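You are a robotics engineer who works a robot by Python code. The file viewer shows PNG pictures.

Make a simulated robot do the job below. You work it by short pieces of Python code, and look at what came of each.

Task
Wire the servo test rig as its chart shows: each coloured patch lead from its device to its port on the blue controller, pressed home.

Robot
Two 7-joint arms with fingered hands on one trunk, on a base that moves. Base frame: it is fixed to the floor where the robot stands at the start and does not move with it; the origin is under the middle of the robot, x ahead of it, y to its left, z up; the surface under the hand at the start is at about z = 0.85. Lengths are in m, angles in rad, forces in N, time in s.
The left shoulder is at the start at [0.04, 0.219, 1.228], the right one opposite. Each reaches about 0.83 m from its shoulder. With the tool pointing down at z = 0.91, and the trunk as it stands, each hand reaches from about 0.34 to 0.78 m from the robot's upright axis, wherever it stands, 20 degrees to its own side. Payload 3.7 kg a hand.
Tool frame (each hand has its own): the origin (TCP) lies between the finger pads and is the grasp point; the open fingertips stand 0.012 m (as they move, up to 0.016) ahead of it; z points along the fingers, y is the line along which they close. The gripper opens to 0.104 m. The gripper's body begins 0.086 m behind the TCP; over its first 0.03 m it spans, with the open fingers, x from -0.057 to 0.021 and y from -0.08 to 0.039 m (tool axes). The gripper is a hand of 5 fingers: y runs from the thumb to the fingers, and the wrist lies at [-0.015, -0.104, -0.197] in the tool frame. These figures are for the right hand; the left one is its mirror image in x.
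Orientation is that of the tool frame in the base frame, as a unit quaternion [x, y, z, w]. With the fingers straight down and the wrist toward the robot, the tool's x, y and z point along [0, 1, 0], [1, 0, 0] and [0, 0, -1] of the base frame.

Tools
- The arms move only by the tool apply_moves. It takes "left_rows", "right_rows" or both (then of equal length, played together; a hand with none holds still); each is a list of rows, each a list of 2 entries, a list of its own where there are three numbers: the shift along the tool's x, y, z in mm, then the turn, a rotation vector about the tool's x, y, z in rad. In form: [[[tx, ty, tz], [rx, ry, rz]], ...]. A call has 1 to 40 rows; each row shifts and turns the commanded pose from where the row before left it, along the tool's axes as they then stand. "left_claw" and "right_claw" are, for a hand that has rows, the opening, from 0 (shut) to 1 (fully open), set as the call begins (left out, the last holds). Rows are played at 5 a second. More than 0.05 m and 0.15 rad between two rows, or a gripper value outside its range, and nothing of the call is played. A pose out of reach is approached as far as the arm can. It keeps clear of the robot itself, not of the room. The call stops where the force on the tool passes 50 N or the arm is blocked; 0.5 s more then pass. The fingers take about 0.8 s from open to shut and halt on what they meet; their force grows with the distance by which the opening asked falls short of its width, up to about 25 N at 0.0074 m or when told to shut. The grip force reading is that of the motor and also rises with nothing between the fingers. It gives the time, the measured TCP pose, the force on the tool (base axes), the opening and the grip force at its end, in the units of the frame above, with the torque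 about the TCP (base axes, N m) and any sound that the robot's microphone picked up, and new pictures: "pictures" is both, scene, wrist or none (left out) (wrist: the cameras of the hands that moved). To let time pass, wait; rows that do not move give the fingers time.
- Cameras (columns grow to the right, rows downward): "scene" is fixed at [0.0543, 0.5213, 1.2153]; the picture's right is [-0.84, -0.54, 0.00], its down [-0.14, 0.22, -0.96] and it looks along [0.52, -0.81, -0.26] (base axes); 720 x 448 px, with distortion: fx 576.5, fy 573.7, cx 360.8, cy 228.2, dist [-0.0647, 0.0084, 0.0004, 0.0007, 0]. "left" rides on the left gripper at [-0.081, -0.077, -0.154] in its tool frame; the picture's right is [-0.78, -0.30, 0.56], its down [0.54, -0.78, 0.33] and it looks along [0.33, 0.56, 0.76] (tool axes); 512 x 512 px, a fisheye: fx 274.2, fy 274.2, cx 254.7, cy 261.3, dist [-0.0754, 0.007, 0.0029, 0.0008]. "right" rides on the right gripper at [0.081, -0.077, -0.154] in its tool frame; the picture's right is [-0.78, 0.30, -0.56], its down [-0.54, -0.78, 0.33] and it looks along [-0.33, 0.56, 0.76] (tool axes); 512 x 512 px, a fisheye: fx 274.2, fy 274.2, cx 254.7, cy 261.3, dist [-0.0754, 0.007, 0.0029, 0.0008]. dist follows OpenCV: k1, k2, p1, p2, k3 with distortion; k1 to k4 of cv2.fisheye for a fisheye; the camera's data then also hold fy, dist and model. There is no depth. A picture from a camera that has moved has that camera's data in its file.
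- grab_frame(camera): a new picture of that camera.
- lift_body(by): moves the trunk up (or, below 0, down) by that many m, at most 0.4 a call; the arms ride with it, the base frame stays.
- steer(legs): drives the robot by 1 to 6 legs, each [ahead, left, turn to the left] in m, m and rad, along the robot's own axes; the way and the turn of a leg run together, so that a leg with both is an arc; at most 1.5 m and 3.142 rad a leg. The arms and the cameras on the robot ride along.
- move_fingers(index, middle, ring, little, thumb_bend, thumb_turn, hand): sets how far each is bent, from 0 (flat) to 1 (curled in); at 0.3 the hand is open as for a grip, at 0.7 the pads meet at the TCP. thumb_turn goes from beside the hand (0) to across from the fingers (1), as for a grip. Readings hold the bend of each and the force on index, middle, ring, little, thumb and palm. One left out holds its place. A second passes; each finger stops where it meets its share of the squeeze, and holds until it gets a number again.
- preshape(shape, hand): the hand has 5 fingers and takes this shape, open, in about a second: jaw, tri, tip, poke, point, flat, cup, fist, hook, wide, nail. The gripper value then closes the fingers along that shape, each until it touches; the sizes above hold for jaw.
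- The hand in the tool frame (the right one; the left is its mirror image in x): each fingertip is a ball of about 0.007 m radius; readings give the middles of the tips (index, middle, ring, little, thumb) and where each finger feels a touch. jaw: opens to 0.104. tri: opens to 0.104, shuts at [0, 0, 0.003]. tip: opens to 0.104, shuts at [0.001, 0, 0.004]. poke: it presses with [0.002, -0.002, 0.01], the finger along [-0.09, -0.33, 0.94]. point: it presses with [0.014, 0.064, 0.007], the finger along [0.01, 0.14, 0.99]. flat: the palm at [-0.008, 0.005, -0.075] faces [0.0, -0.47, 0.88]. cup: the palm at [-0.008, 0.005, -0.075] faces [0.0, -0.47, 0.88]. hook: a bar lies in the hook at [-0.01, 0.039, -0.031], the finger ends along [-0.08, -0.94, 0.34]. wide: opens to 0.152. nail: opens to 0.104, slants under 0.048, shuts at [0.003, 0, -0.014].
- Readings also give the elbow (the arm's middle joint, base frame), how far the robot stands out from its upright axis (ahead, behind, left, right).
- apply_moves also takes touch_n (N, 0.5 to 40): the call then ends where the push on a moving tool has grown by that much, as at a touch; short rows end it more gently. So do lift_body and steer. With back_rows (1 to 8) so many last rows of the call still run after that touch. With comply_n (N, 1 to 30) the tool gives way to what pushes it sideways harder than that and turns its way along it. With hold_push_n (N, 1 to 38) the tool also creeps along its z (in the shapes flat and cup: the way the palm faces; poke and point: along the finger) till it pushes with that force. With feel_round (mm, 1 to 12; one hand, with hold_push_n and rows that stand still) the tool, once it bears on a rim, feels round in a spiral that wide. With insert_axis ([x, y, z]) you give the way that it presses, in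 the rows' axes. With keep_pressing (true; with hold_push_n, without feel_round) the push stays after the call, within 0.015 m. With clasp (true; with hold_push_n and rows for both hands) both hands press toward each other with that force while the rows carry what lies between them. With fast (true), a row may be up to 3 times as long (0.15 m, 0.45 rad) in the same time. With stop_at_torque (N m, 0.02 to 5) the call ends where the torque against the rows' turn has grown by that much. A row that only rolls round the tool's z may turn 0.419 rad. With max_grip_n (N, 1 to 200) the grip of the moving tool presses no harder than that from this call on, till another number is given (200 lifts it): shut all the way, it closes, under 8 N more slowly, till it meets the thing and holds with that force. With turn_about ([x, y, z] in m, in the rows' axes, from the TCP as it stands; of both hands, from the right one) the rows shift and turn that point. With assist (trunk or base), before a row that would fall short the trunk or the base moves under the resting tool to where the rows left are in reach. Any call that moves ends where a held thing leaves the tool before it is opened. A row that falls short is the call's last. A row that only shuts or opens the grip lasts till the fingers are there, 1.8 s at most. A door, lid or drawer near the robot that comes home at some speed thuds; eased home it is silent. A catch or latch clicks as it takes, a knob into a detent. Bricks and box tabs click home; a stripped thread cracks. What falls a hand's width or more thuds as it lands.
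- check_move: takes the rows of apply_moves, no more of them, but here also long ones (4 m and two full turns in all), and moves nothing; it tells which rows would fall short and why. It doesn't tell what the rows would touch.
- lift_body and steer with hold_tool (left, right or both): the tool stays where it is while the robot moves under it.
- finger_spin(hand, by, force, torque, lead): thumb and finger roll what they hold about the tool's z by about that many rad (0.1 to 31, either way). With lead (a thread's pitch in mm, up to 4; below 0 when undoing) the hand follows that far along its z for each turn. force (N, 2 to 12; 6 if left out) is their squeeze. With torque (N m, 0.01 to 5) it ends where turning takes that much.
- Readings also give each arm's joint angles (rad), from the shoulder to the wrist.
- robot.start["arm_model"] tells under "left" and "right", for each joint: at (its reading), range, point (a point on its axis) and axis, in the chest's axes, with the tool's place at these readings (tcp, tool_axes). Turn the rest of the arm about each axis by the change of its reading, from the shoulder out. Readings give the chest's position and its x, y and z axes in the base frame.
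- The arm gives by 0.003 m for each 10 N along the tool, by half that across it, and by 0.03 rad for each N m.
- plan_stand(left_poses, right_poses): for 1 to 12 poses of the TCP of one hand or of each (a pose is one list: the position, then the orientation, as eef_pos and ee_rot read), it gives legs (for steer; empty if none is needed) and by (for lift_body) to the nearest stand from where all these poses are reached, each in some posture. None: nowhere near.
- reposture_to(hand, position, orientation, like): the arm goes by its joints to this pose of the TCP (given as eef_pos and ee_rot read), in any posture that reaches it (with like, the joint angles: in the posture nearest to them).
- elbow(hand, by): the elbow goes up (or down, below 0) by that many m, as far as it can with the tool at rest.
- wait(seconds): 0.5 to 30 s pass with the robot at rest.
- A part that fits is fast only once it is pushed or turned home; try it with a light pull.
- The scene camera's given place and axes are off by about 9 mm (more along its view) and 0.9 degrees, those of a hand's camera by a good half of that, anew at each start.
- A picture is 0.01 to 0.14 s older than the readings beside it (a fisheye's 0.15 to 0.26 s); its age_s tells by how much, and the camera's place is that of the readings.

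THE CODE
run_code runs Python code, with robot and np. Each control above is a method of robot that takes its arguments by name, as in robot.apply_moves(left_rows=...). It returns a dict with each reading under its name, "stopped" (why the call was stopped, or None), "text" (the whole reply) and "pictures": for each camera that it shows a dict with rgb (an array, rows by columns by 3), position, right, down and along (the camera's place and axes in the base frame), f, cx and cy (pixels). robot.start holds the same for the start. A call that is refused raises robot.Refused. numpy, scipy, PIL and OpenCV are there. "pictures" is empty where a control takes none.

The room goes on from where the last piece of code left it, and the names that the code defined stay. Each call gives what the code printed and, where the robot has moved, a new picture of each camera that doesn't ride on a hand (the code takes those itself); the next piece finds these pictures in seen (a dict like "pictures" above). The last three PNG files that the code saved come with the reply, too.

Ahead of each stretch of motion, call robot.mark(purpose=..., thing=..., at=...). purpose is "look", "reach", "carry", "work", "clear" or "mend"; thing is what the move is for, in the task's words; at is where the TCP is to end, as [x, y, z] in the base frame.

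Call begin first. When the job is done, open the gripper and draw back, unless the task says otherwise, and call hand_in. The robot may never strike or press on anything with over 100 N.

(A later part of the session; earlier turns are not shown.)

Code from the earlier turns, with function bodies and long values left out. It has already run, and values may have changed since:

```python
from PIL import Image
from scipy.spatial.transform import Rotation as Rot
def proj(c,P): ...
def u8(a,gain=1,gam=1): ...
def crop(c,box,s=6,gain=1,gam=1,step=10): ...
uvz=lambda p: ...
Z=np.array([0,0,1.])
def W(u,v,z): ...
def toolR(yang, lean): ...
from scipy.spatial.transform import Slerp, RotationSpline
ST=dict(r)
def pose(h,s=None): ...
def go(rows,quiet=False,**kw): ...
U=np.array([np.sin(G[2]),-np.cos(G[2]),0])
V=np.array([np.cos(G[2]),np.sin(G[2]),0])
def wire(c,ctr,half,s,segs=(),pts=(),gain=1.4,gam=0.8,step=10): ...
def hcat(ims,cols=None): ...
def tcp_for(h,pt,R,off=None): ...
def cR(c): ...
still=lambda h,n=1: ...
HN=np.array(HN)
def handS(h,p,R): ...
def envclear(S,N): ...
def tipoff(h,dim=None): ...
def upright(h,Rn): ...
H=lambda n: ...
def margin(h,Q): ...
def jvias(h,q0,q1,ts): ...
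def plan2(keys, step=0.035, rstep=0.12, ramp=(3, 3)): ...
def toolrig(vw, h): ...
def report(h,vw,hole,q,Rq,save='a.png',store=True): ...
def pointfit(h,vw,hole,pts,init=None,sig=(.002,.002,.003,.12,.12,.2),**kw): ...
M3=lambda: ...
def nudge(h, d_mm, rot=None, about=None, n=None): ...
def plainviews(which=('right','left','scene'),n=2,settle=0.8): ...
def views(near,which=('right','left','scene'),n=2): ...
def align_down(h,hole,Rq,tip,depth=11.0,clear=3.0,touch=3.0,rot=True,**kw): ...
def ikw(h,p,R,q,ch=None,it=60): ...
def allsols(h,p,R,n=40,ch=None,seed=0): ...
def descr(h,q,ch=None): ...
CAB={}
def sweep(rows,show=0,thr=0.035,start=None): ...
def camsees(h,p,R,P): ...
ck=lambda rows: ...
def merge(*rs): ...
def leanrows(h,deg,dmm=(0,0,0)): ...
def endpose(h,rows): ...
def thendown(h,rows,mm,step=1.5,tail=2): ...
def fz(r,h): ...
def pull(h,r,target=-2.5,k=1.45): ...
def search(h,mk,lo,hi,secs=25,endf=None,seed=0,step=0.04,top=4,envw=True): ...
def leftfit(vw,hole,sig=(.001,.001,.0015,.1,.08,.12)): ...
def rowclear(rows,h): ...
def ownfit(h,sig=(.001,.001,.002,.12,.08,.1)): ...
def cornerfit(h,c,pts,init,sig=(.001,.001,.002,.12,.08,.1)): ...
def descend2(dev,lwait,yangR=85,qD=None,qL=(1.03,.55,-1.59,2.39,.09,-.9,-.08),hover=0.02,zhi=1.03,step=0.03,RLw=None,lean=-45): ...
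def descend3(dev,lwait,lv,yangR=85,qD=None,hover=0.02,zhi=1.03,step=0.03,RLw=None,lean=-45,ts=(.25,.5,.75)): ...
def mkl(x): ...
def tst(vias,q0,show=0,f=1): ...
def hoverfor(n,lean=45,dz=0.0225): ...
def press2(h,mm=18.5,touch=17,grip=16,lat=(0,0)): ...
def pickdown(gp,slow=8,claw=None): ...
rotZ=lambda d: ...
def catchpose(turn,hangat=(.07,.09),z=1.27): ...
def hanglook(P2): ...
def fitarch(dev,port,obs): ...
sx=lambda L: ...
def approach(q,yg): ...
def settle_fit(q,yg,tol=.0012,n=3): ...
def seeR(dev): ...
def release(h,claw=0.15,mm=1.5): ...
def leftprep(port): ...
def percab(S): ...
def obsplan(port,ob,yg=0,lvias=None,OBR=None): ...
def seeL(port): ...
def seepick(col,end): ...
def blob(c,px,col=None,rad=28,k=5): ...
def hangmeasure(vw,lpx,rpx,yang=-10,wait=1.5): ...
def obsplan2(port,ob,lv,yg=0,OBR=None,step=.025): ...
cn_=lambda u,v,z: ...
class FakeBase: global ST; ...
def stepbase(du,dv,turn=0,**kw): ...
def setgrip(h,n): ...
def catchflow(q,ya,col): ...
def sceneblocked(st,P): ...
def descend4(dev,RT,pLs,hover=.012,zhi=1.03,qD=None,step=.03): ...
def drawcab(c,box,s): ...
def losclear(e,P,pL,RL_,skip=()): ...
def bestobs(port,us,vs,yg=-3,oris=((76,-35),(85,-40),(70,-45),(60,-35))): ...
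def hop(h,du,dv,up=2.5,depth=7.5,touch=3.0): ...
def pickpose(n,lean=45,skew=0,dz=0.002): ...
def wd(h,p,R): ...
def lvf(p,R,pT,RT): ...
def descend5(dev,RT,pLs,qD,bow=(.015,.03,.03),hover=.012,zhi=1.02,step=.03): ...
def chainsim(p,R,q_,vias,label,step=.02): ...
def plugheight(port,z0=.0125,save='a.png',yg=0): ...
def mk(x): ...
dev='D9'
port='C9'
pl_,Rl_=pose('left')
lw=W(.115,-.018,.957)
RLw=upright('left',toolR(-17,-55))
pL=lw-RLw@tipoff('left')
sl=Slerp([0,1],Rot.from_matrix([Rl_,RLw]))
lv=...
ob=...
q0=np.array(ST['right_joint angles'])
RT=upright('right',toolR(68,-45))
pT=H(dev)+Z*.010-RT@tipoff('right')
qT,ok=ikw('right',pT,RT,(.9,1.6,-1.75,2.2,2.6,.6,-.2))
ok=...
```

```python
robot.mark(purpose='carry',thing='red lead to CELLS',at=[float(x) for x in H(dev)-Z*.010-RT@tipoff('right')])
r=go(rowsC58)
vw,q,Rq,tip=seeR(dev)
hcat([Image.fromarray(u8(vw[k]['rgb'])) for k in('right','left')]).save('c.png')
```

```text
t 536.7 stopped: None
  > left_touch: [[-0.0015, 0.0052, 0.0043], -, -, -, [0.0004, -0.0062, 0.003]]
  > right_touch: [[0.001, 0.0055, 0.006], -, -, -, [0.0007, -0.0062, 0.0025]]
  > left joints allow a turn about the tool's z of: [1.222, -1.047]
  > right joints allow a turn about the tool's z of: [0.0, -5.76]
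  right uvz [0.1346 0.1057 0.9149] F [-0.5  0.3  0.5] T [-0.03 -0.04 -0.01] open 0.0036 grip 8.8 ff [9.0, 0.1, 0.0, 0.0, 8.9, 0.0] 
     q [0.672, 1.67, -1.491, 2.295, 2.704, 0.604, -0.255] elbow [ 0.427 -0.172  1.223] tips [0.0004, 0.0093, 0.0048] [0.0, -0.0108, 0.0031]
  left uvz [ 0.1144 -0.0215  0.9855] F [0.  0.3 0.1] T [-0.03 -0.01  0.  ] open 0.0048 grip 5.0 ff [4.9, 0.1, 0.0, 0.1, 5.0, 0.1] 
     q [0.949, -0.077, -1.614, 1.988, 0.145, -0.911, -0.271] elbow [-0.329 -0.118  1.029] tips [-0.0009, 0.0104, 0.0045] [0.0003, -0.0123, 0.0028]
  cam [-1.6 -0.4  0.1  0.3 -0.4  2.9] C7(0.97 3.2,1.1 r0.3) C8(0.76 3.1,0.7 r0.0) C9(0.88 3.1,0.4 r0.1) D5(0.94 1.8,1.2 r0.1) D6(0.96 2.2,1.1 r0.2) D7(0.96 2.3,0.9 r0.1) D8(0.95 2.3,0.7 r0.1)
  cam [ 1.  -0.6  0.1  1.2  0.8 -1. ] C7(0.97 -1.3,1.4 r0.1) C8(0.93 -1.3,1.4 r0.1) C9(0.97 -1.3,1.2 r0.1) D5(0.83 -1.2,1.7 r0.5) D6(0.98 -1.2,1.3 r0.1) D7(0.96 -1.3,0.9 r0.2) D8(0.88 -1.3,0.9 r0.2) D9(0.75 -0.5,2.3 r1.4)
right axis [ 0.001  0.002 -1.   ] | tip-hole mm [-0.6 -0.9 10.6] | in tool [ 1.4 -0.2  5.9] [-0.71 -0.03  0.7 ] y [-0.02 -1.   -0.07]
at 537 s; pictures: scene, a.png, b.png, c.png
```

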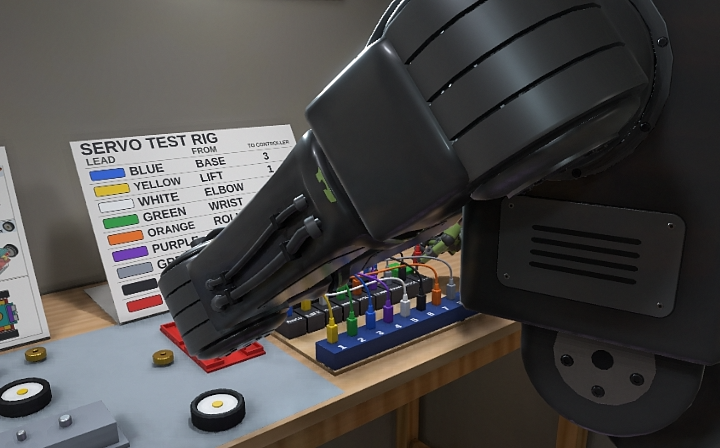

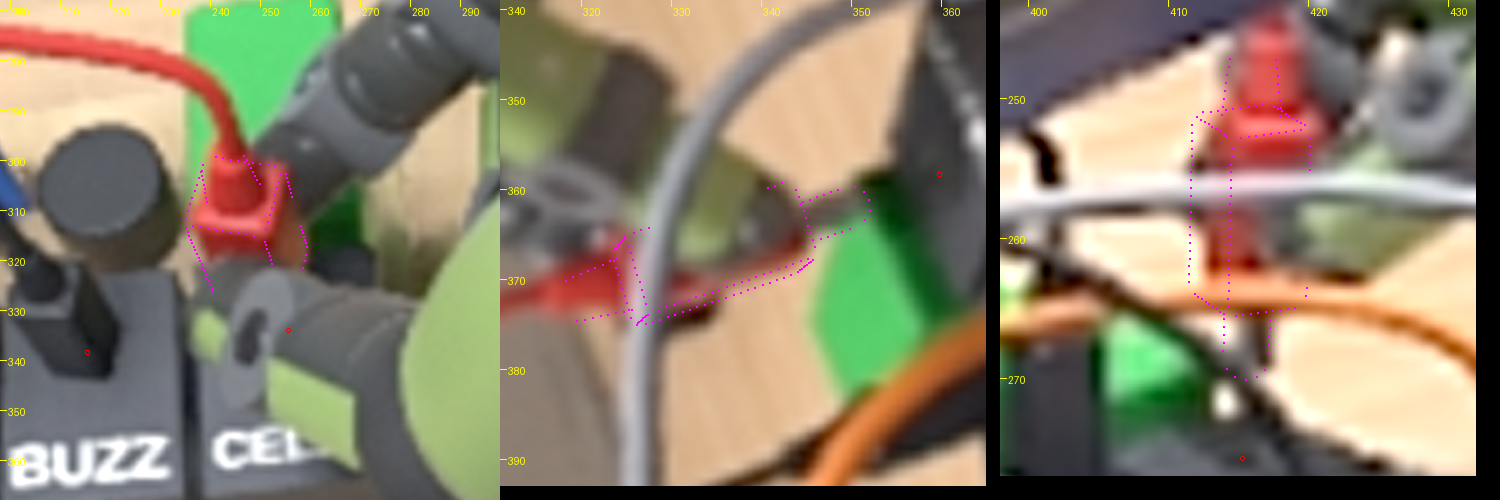

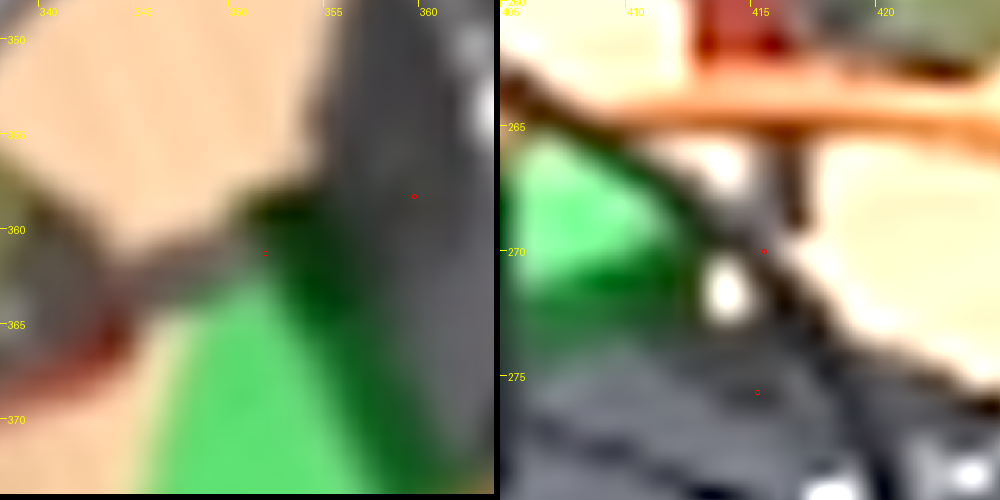

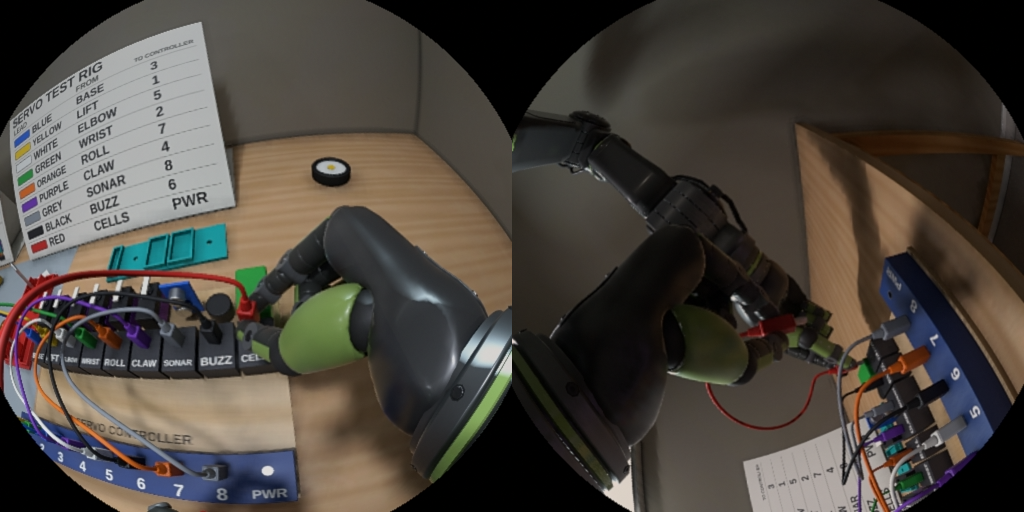

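```python
q,Rq,tip=pointfit('right',vw,dev,[('left','tip',(349.9,361.4),.6),('left','neck',(344.7,363.2),.6),('scene','tip',(416.1,268.3),.5),('scene','rear',(417.2,251.7),.5),('scene','boot',(417.5,245.5),.6),('left','boot',(316,371.2),1.0),
  ('right',(1,-1,-1),(254.5,301.2),1.0),('right',(1,1,-1),(251.3,315.3),1.0),('right',(-1,1,-1),(236.8,313.0),1.0)],sig=(.002,.002,.002,.06,.06,.05),store=False,save=None)
qR,RqR,tipR=q,Rq,tip
ims=[]
for d_ in('D5','D6','D7','D8'):
    P=H(d_); pts=np.array([P,P+Z*.022,P+Z*.031])
    ims.append([wire(vw[k],P+Z*.012,16 if k=='left' else 22,15 if k=='left' else 11,pts=pts,gain=1.7) for k in('left','right')])
hcat([a for a,b in ims]).save('a.png'); hcat([b for a,b in ims]).save('b.png')
```

```text
resid [('l', 'tip', [(-0.3), (0.2)]), ('l', 'neck', [(-0.9), (0.3)]), ('s', 'tip', [(0.1), (0.2)]), ('s', 'rear', [(-0.6), (-0.4)]), ('s', 'boot', [(-0.7), (0.7)]), ('l', 'boot', [(1.2), (0.8)]), ('r', (1, -1, -1), [(1.8), (0.6)]), ('r', (1, 1, -1), [(1.1), (0.4)]), ('r', (-1, 1, -1), [(-0.3), (0.3)])]
right axis [-0.02  -0.015 -1.   ] | tip-hole mm [-0.3 -2.  10.9] | in tool [ 1.  -0.6  5. ] [-0.7  -0.05  0.71] y [-0.02 -1.   -0.09]
at 537 s; pictures: a.png, b.png
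```

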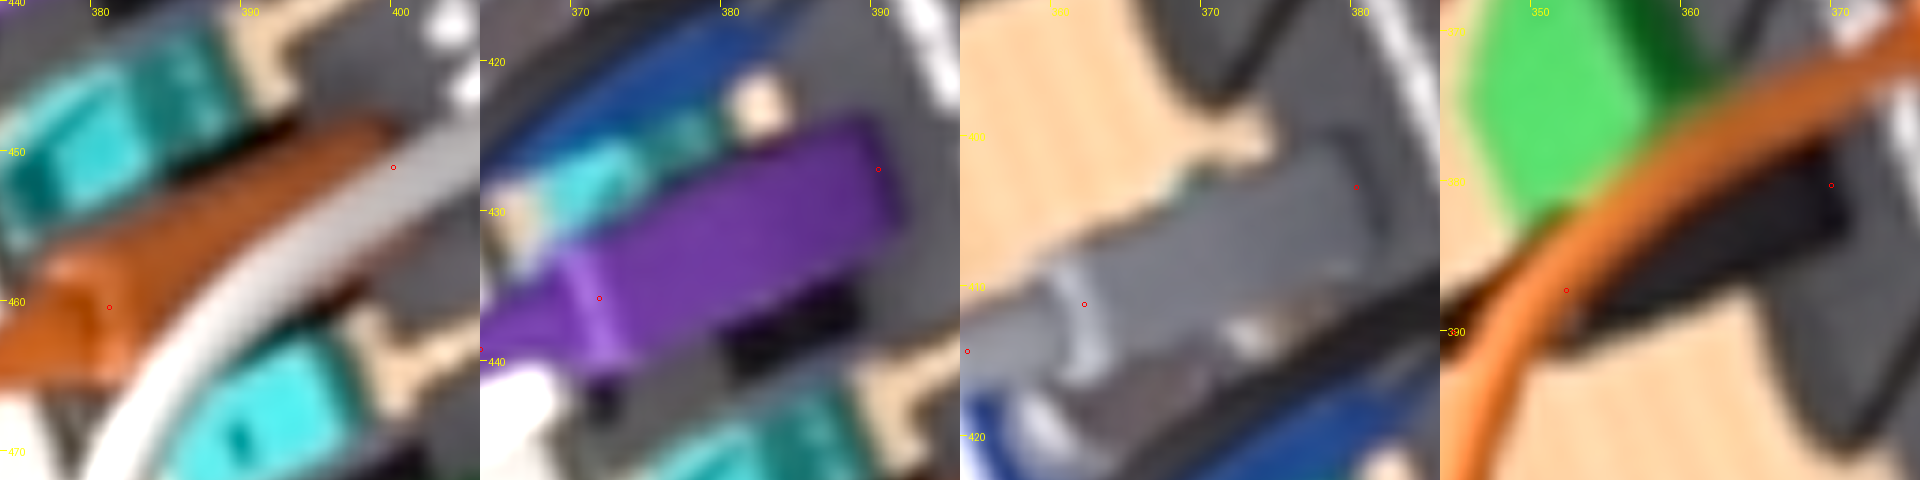

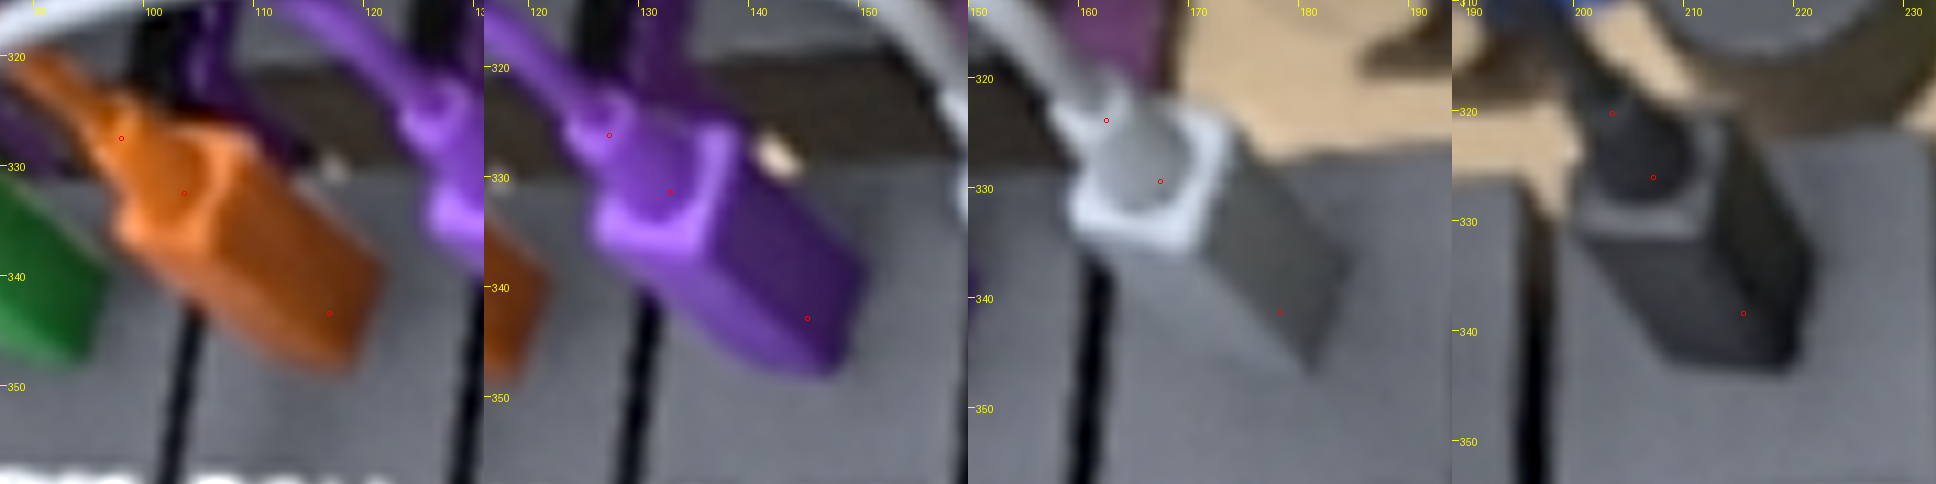

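```python
report('right',vw,dev,qR,RqR,save=None,store=True)
robot.mark(purpose='work',thing='red plug into CELLS',at=[float(x) for x in H(dev)-Z*.010-RT@tipoff('right')])
r=align_down('right',dev,RqR,tipR,depth=7,rot=False)
vw,q,Rq,tip=seeR(dev)
```

```text
right axis [-0.02  -0.015 -1.   ] | tip-hole mm [-0.3 -2.  10.9] | in tool [ 1.  -0.6  5. ] [-0.7  -0.05  0.71] y [-0.02 -1.   -0.09]
t 538.9 stopped: stopped in row 8 (right hand): the force on the tool changed by as much as was asked; the commanded pose now lies on the row's line, as far along as the tool got
  > left_touch: [[-0.0004, 0.0054, 0.0035], -, -, -, [-0.0003, -0.0059, 0.003]]
  > right_touch: [[0.0014, 0.0046, 0.0043], -, -, -, [0.0009, -0.0068, 0.0025]]
  > right joints allow a turn about the tool's z of: [0.0, -5.76]
  > stopped in row 8 (right hand): the force on the tool changed by as much as was asked; the commanded pose now lies on the row's line, as far along as the tool got
  right uvz [0.1324 0.1077 0.9019] F [ 1.3 -1.3 -0.5] T [-0.05 -0.01  0.05] open 0.0047 grip 13.1 ff [12.1, 0.0, 0.1, 0.0, 13.7, 0.1] 
     q [0.661, 1.634, -1.501, 2.258, 2.67, 0.609, -0.232] elbow [ 0.43  -0.166  1.214] tips [0.0014, 0.0081, 0.0057] [0.0002, -0.0113, 0.002]
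tip now (by arm) mm [-2.   0.6 -1.7]
  cam [-1.7 -0.5  0.4  0.5 -0.5  1.2] C7(0.96 2.8,1.6 r0.3) D5(0.93 1.7,1.2 r0.1) D6(0.95 1.8,1.2 r0.1) D7(0.96 2.2,1.2 r0.1) D8(0.94 2.4,1.2 r0.1)
  cam [ 1.1 -0.7 -0.3  0.2  1.3 -0.4] C7(0.97 -1.8,1.2 r0.0) C8(0.94 -1.7,1.2 r0.1) C9(0.97 -1.7,1.1 r0.1) D5(0.80 -1.4,1.2 r0.5) D6(0.99 -1.4,0.9 r0.2) D7(0.96 -1.5,0.6 r0.1) D8(0.87 -1.6,0.4 r0.4)
right axis [-0.02  -0.016 -1.   ] | tip-hole mm [-0.5  2.3 -1.2] | in tool [ 1.  -0.6  5. ] [-0.7  -0.05  0.71] y [-0.02 -1.   -0.09]
at 540 s; pictures: scene, a.png, b.png
```

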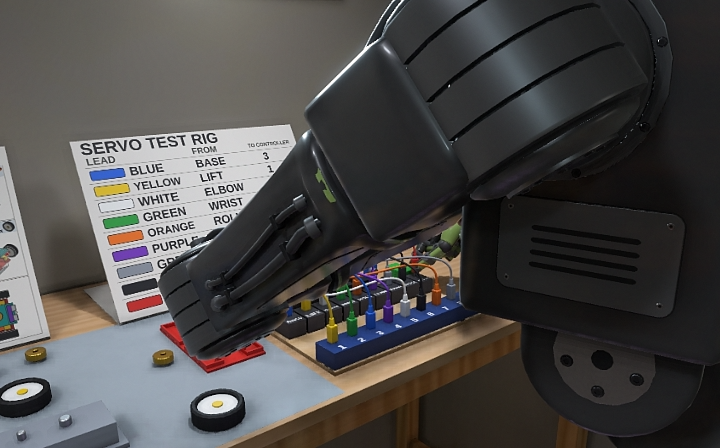

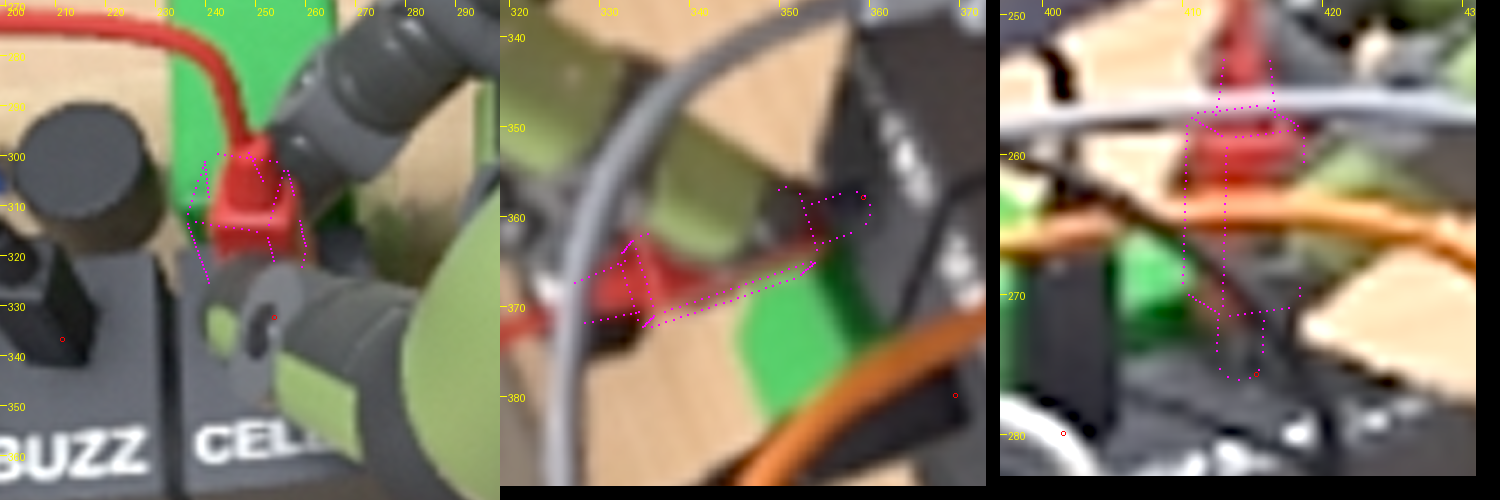

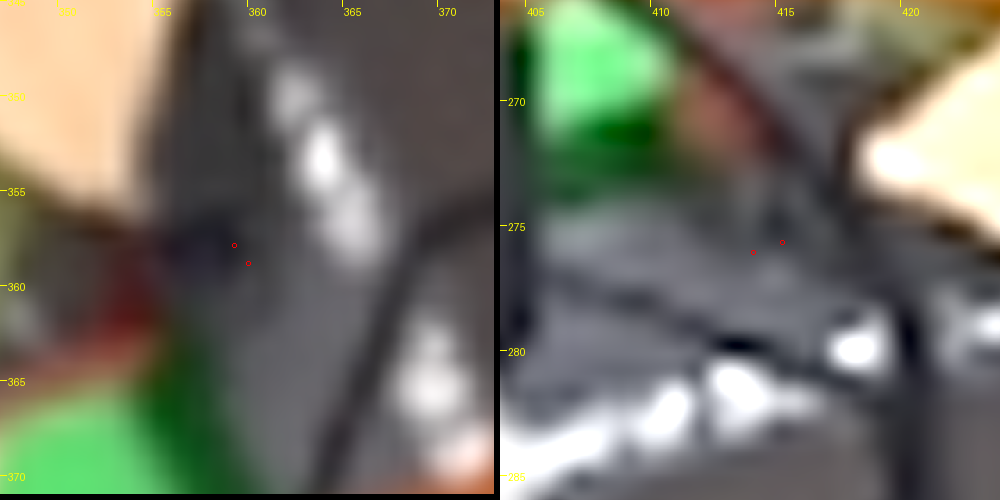

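```python
r=press2('right',16.5,18,20,(0.4,-0.5))
vw=plainviews()
hcat([crop(vw['left'],(325,338,380,388),14,gain=1.6,step=5),crop(vw['right'],(205,275,285,355),9,gain=1.1,step=10)]).save('c.png')
```

```text
t 542.5 stopped: stopped in row 12 (right hand): the force on the tool changed by as much as was asked; the commanded pose now lies on the row's line, as far along as the tool got
  > left_touch: [[-0.0015, 0.0048, 0.0036], -, -, -, [0.0, -0.0063, 0.0034]]
  > right_touch: [[0.0017, 0.0064, 0.0045], -, -, -, [0.0034, -0.0032, 0.0016]]
  > right joints allow a turn about the tool's z of: [0.0, -5.585]
  > stopped in row 12 (right hand): the force on the tool changed by as much as was asked; the commanded pose now lies on the row's line, as far along as the tool got
  right uvz [0.1363 0.1098 0.8971] F [ 0.5 -0.   5.8] T [ 0.02  0.03 -0.01] open 0.0031 grip 19.5 ff [20.2, 0.1, 0.1, 0.0, 21.0, 0.1] 
     q [0.648, 1.623, -1.506, 2.241, 2.618, 0.616, -0.19] elbow [ 0.426 -0.166  1.212] tips [0.0014, 0.0083, 0.0053] [0.0062, -0.0061, 0.0014]
went [ 2.4  0.9 -5.5]
at 542 s; pictures: scene, c.png
```

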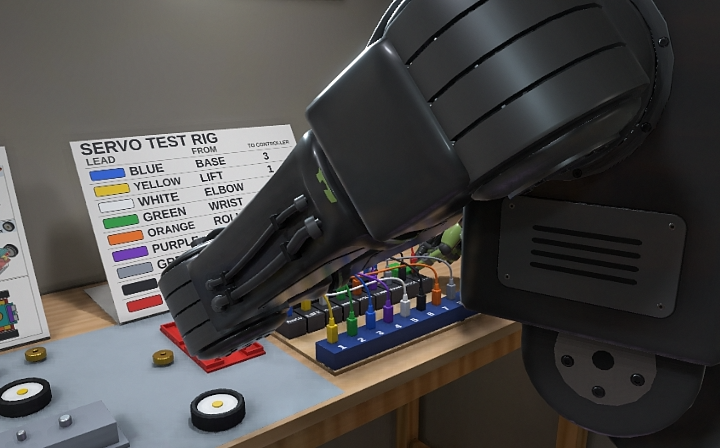

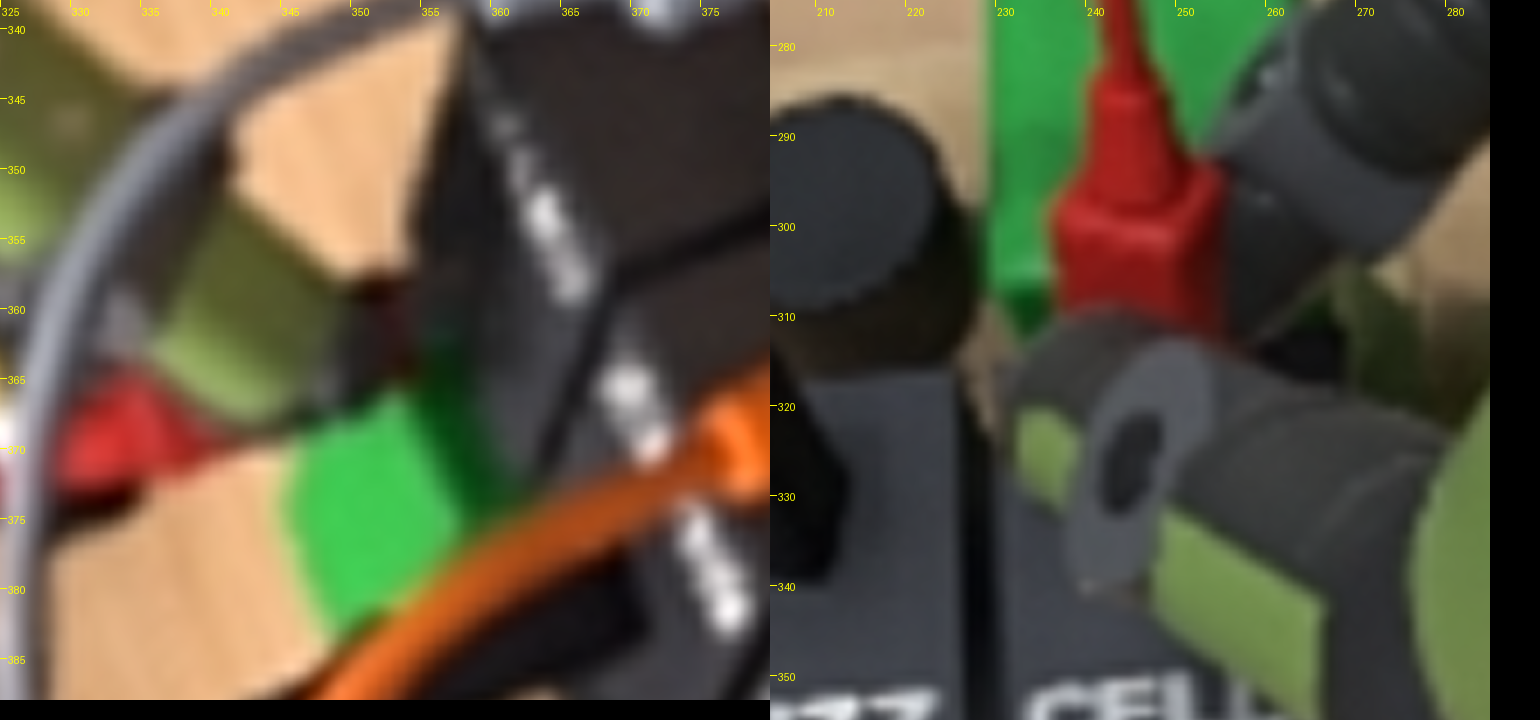

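```python
vw=views(H(dev))
hcat([crop(vw['left'],(318,345,370,385),17,gain=1.8,step=5),crop(vw['scene'],(398,243,432,283),17,gain=1.3,step=5)]).save('b.png')
crop(vw['right'],(225,275,275,335),15,gain=1.4,step=5).save('c.png')
for k in vw: print(k,np.round(proj(vw[k],H(dev)),1),np.round(proj(vw[k],H(dev)+Z*.006),1),np.round(proj(vw[k],H(dev)+Z*.029),1),np.round(proj(vw[k],H(dev)+Z*.038),1))
pr_,Rr_=toolrig(vw,'right'); print('tips',[np.round(M3()@(pr_+Rr_@np.array(ST['right_fingertips'][i])-H(dev))*1000,1) for i in(0,4)],'contacts',[np.round(M3()@(pr_+Rr_@np.array(ST['right_touch'][i])-H(dev))*1000,1) for i in(0,4)])
```

```text
cam [-0.8 -0.5  1.8  0.6  0.9  1.6] C7(0.97 1.2,2.6 r0.3) D5(0.93 -0.3,1.7 r0.1) D6(0.96 -0.2,1.7 r0.2) D7(0.96 0.3,1.7 r0.0) D8(0.94 0.7,1.7 r0.0)
  cam [ 1.5 -0.6  0.1  1.1  1.3 -0.8] C7(0.97 -1.9,1.4 r0.1) C8(0.93 -1.9,1.3 r0.1) C9(0.97 -1.9,1.2 r0.1) D5(0.83 -1.6,1.4 r0.2) D6(0.98 -1.7,1.3 r0.1) D7(0.96 -1.7,1.2 r0.0) D8(0.89 -1.8,0.8 r0.3)
right [250.1 329.3] [248.7 325.4] [242.4 308.5] [239.6 300.7]
left [359.5 358.5] [355.  360.2] [336.8 366.6] [329.5 369.1]
scene [415.3 275.7] [415.4 272.4] [415.7 259.6] [415.8 254.5]
tips [array([ 4.5, 11.1, 14.4]), array([-1.4, -2.3, 20. ])] contacts [array([ 4.2,  9.2, 15.1]), array([ 1.4, -0.2, 17.9])]
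at 542 s; pictures: b.png, c.png
```

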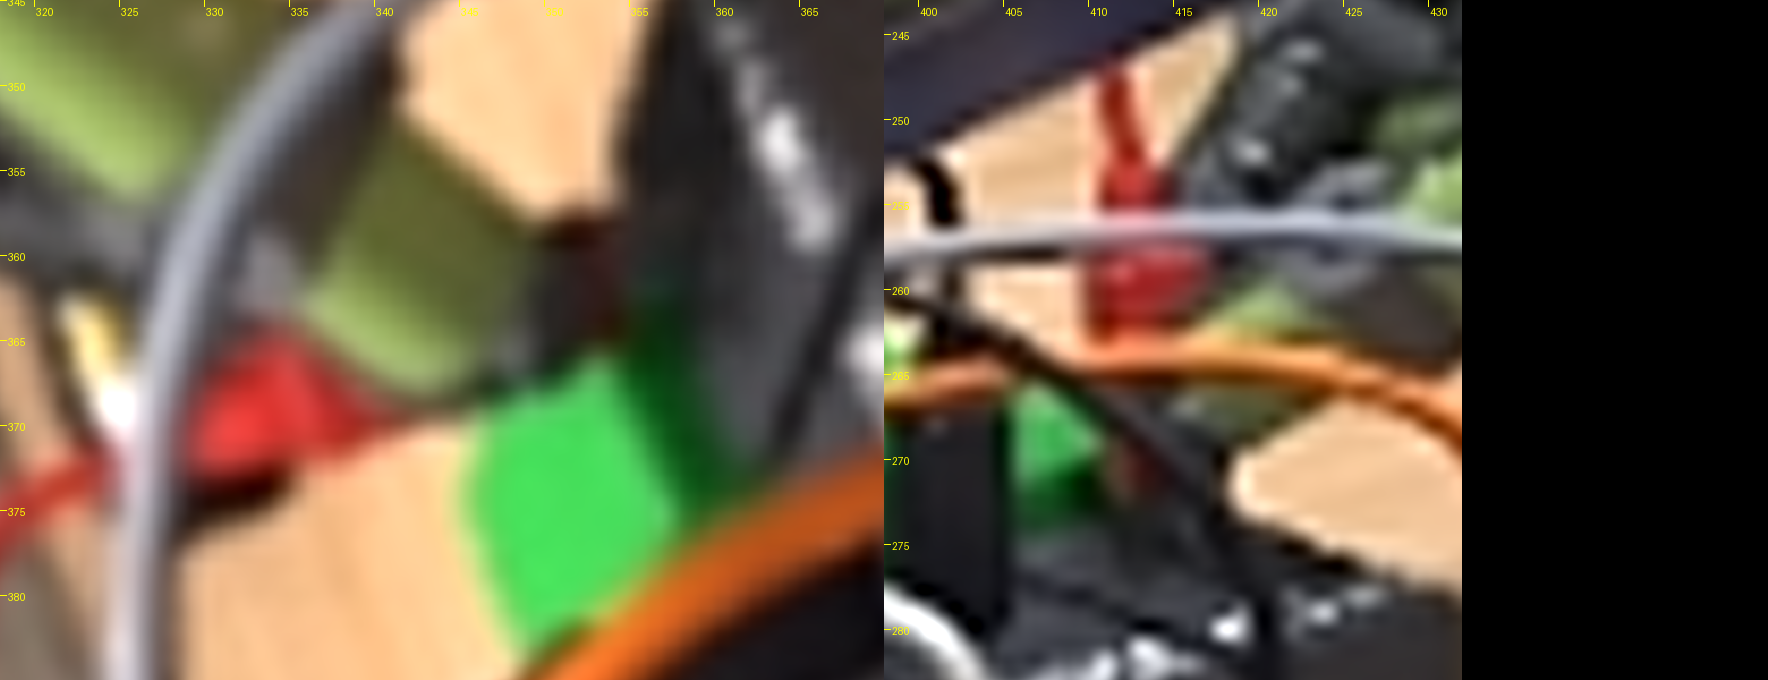

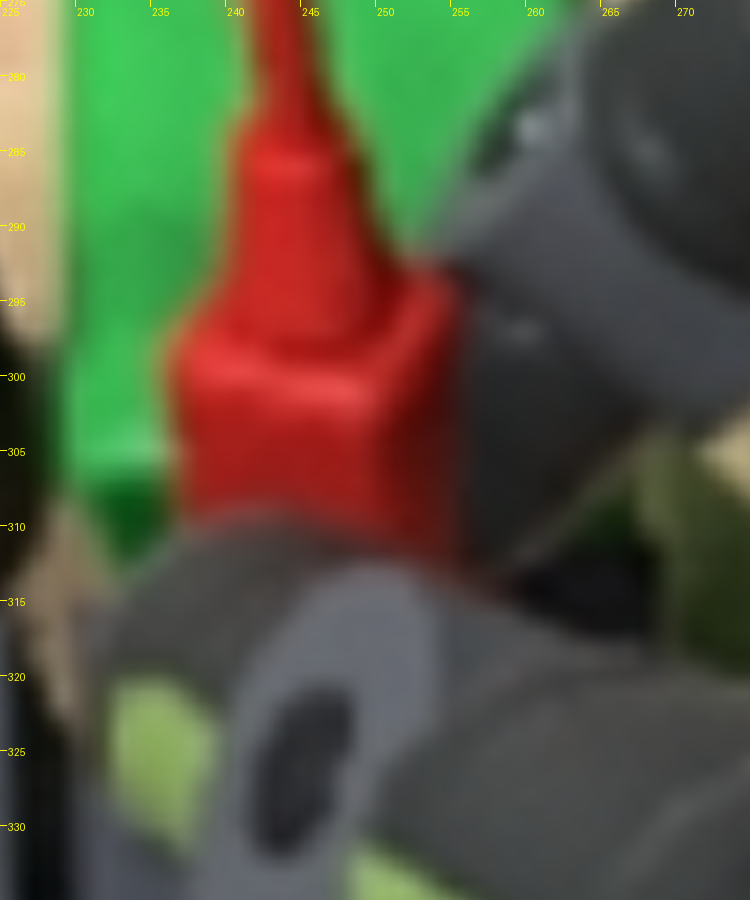

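```python
q,Rq,tip=pointfit('right',vw,dev,[('right',(1,-1,-1),(255.5,294.0),.7),('right',(1,1,-1),(249.5,301.8),.7),('right',(-1,1,-1),(236.2,298.5),.7),('right','boot',(244.3,284.3),.7),
 ('left','rear',(335,367.5),1.0),('left','boot',(327.5,370.8),1.0),('left','neck',(354.3,360.8),1.0),('scene','boot',(412.6,253.0),.6),('scene','rear',(413.3,258.3),.8),('scene','neck',(414.8,272.0),1.0)],sig=(.004,.004,.004,.3,.3,.2),store=False)
ax=Rq[:,2]; t=(tip-H(dev))@Z/(ax@Z); print('tilt %.1f'%np.degrees(np.arccos(-ax@Z)),'axis crosses the top at',np.round(M3()@(tip-ax*t-H(dev))*1000,1),'centre',np.round(M3()@(q-H(dev))*1000,1),'yang %.0f'%np.degrees(np.arctan2(-Rq[:,1]@V,-Rq[:,1]@U)))
```

```text
resid [('r', (1, -1, -1), [(0.8), (-0.3)]), ('r', (1, 1, -1), [(0.3), (0.7)]), ('r', (-1, 1, -1), [(-1.6), (0.7)]), ('r', 'boot', [(0.5), (-0.3)]), ('l', 'rear', [(0.4), (1.0)]), ('l', 'boot', [(0.8), (0.4)]), ('l', 'neck', [(-0.6), (0.4)]), ('s', 'boot', [(-0.5), (-0.2)]), ('s', 'rear', [(-0.4), (-0.3)]), ('s', 'neck', [(0.2), (-0.6)])]
right axis [-0.126 -0.37  -0.921] | tip-hole mm [-1.8 -3.2 -1.4] | in tool [5.1 1.2 3. ] [-0.66 -0.43  0.62] y [ 0.34 -0.9  -0.26]
tilt 23.0 axis crosses the top at [-1.6 -2.6  0. ] centre [ 0.9  4.7 18.4] yang 65
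at 542 s; pictures: a.png
```

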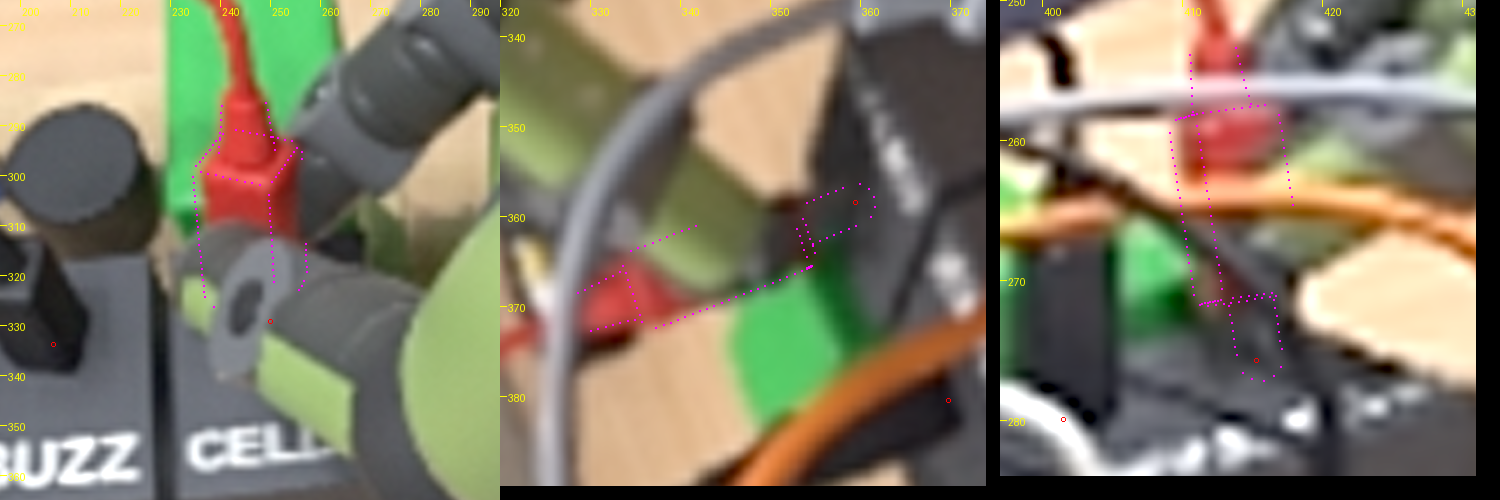

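```python
robot.mark(purpose='mend',thing='red plug leaning in CELLS',at=[float(x) for x in pose('right')[0]+Z*.013])
rows=nudge('right',(-0.5,-2,15),n=6); rows['right_rows']+=still('right',1)['right_rows']
r=go(rows,max_grip_n=10,right_claw=0.0)
vw=views(H(dev))
hcat([crop(vw['left'],(312,345,364,385),17,gain=1.8,step=5),crop(vw['scene'],(398,240,432,280),17,gain=1.3,step=5)]).save('b.png')
crop(vw['right'],(225,275,275,335),15,gain=1.4,step=5).save('c.png')
pr_,Rr_=toolrig(vw,'right'); print('tips',[np.round(M3()@(pr_+Rr_@np.array(ST['right_fingertips'][i])-H(dev))*1000,1) for i in(0,4)],'contacts',[np.round(M3()@(pr_+Rr_@np.array(ST['right_touch'][i])-H(dev))*1000,1) for i in(0,4)])
```

```text
t 544.5 stopped: None
  > left_touch: [[-0.0009, 0.0054, 0.0044], -, -, -, [0.0, -0.0062, 0.0041]]
  > right_touch: [[0.0012, 0.0058, 0.0044], -, -, -, [0.0023, -0.0047, 0.003]]
  > right joints allow a turn about the tool's z of: [0.0, -5.76]
  right uvz [0.1346 0.1074 0.9112] F [ 0.1 -0.3 -0.6] T [-0.04  0.02  0.01] open 0.0047 grip 4.5 ff [4.1, 0.1, 0.0, 0.0, 4.1, 0.0] 
     q [0.656, 1.656, -1.477, 2.279, 2.7, 0.604, -0.248] elbow [ 0.426 -0.17   1.219] tips [0.0009, 0.0075, 0.0039] [0.0033, -0.01, 0.0026]
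  cam [-1.7  0.4  0.7 -0.5  0.2  1.6] C7(0.97 2.6,0.8 r0.3) C9(0.87 3.1,0.3 r0.2) D5(0.93 1.2,0.2 r0.0) D6(0.95 1.3,0.1 r0.2) D7(0.95 1.8,-0.1 r0.1) D8(0.95 2.2,-0.2 r0.0)
  cam [ 1.3 -0.6 -0.1  0.8  1.1 -0.6] C7(0.98 -1.8,1.2 r0.0) C8(0.93 -1.8,1.3 r0.1) C9(0.96 -1.8,1.1 r0.1) D5(0.83 -1.5,1.3 r0.3) D6(0.98 -1.4,1.2 r0.2) D7(0.96 -1.6,0.7 r0.2) D8(0.88 -1.7,0.4 r0.6) D9(0.75 -1.0,1.6 r0.9)
tips [array([ 4.5,  8. , 28.5]), array([-2.8, -8. , 30.6])] contacts [array([ 3.3,  6.7, 28.3]), array([-0.4, -3.2, 29.8])]
at 545 s; pictures: scene, b.png, c.png
```

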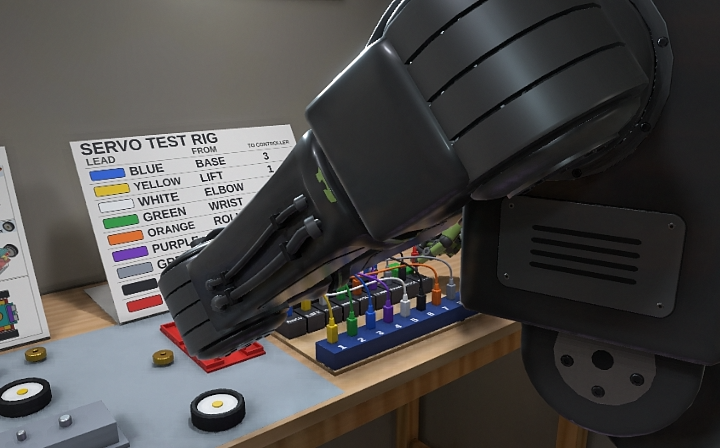

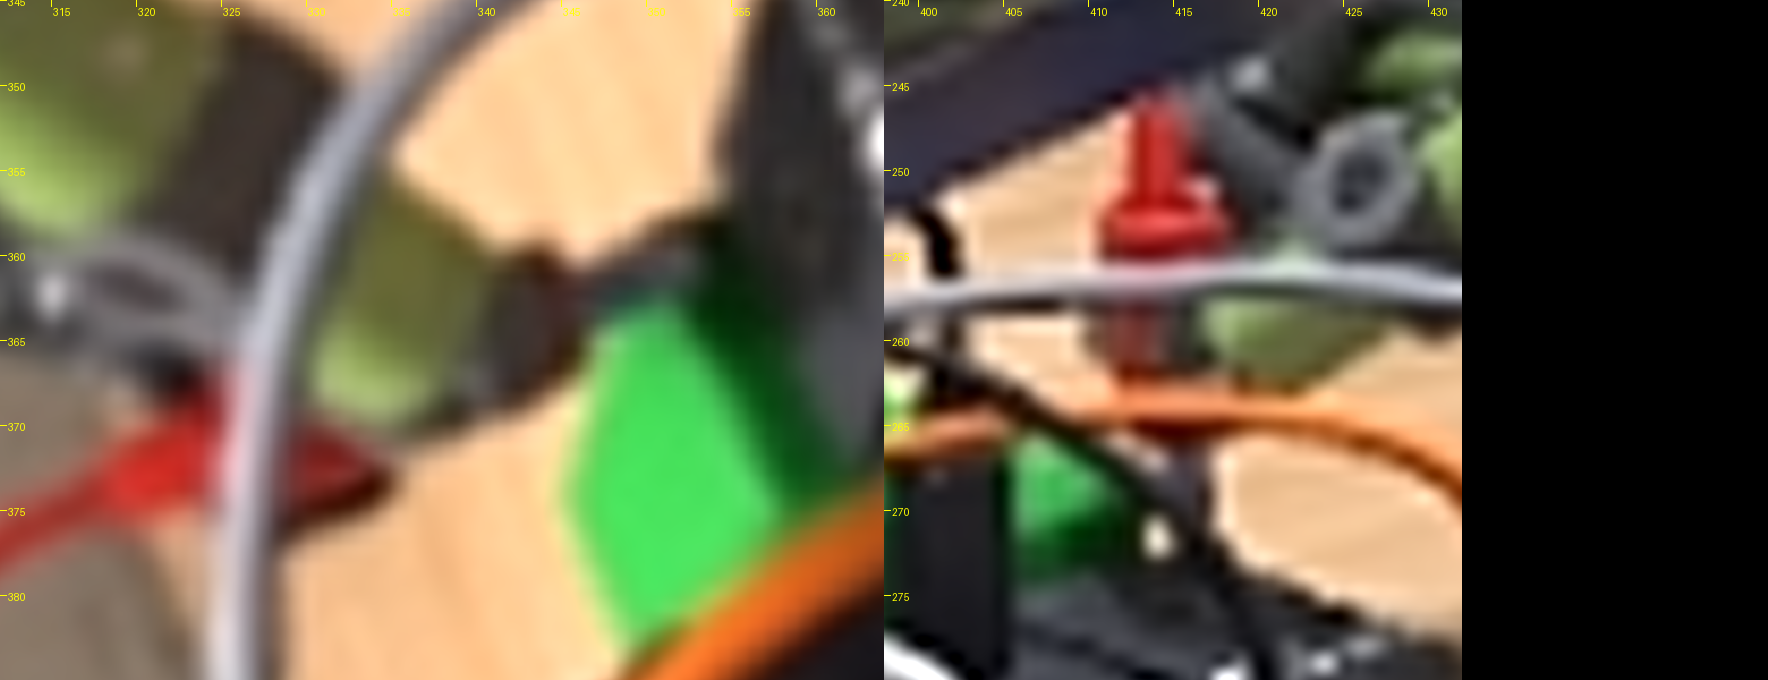

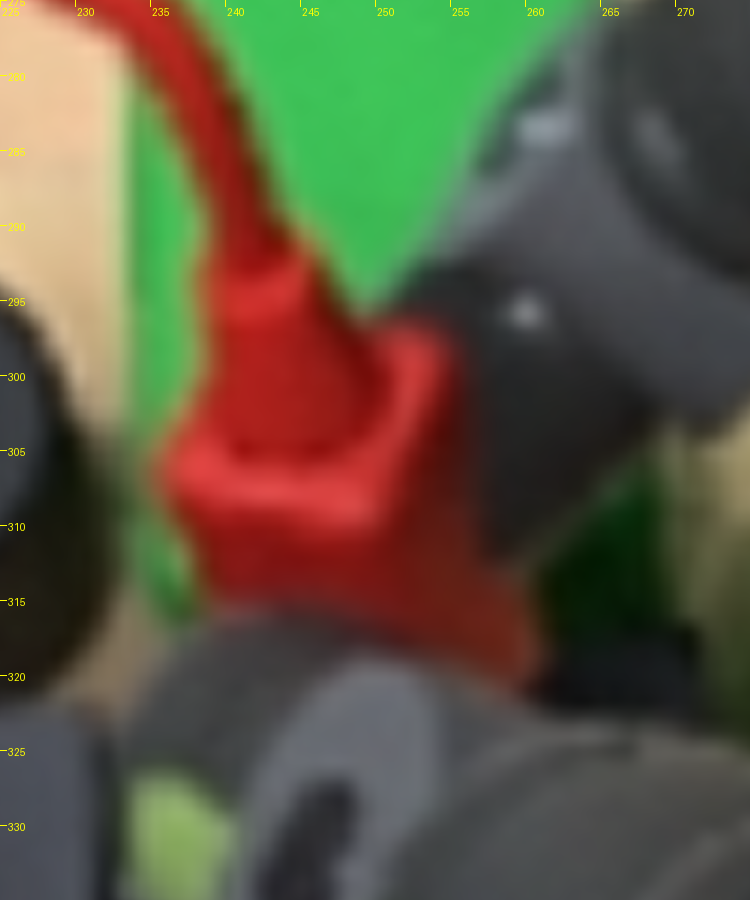

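```python
q,Rq,tip=pointfit('right',vw,dev,[('right',(1,-1,-1),(255.0,297.3),.7),('right',(1,1,-1),(249.7,310.0),.7),('right',(-1,1,-1),(235.5,307.0),.7),('right',(1,-1,1),(261.0,317.5),1.0),('right','boot',(242.0,292.3),.7),
 ('left','tip',(351,360.8),.7),('left','boot',(318.8,373.0),1.0),('left','neck',(345.5,362.8),.7),('scene','boot',(413.8,246.5),.6),('scene','rear',(414.3,252.5),.6),('scene','neck',(415.6,265.7),.6),('scene','tip',(416.0,269.5),.7)],sig=(.004,.004,.004,.3,.3,.2),store=False)
ax=Rq[:,2]; print('tilt %.1f'%np.degrees(np.arccos(-ax@Z)),'centre',np.round(M3()@(q-H(dev))*1000,1),'yang %.0f'%np.degrees(np.arctan2(-Rq[:,1]@V,-Rq[:,1]@U)))
print('contacts in plug frame',[np.round(Rq.T@(pr_+Rr_@np.array(ST['right_touch'][i])-q)*1000,1) for i in(0,4)],'tips',[np.round(Rq.T@(pr_+Rr_@np.array(ST['right_fingertips'][i])-q)*1000,1) for i in(0,4)])
```

```text
resid [('r', (1, -1, -1), [(0.4), (-0.1)]), ('r', (1, 1, -1), [(0.3), (-0.2)]), ('r', (-1, 1, -1), [(-0.8), (0.1)]), ('r', (1, -1, 1), [(-0.1), (0.2)]), ('r', 'boot', [(0.1), (0.2)]), ('l', 'tip', [(-0.1), (-0.2)]), ('l', 'boot', [(0.6), (0.7)]), ('l', 'neck', [(-0.3), (0.3)]), ('s', 'boot', [(0.0), (0.6)]), ('s', 'rear', [(0.0), (-0.2)]), ('s', 'neck', [(-0.1), (-0.2)]), ('s', 'tip', [(-0.1), (0.1)])]
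right axis [ 0.016 -0.139 -0.99 ] | tip-hole mm [ 1.1 -0.5  8.2] | in tool [2.7 1.  4.1] [-0.75 -0.16  0.65] y [ 0.11 -0.99 -0.11]
tilt 8.1 centre [ 0.7  2.5 29.4] yang 68
contacts in plug frame [array([ 0.8, -4.9,  0.6]), array([1. , 5.7, 0.5])] tips [array([ 1.4, -6.6,  0.2]), array([ 0.7, 11.1,  0.3])]
at 545 s; pictures: a.png
```

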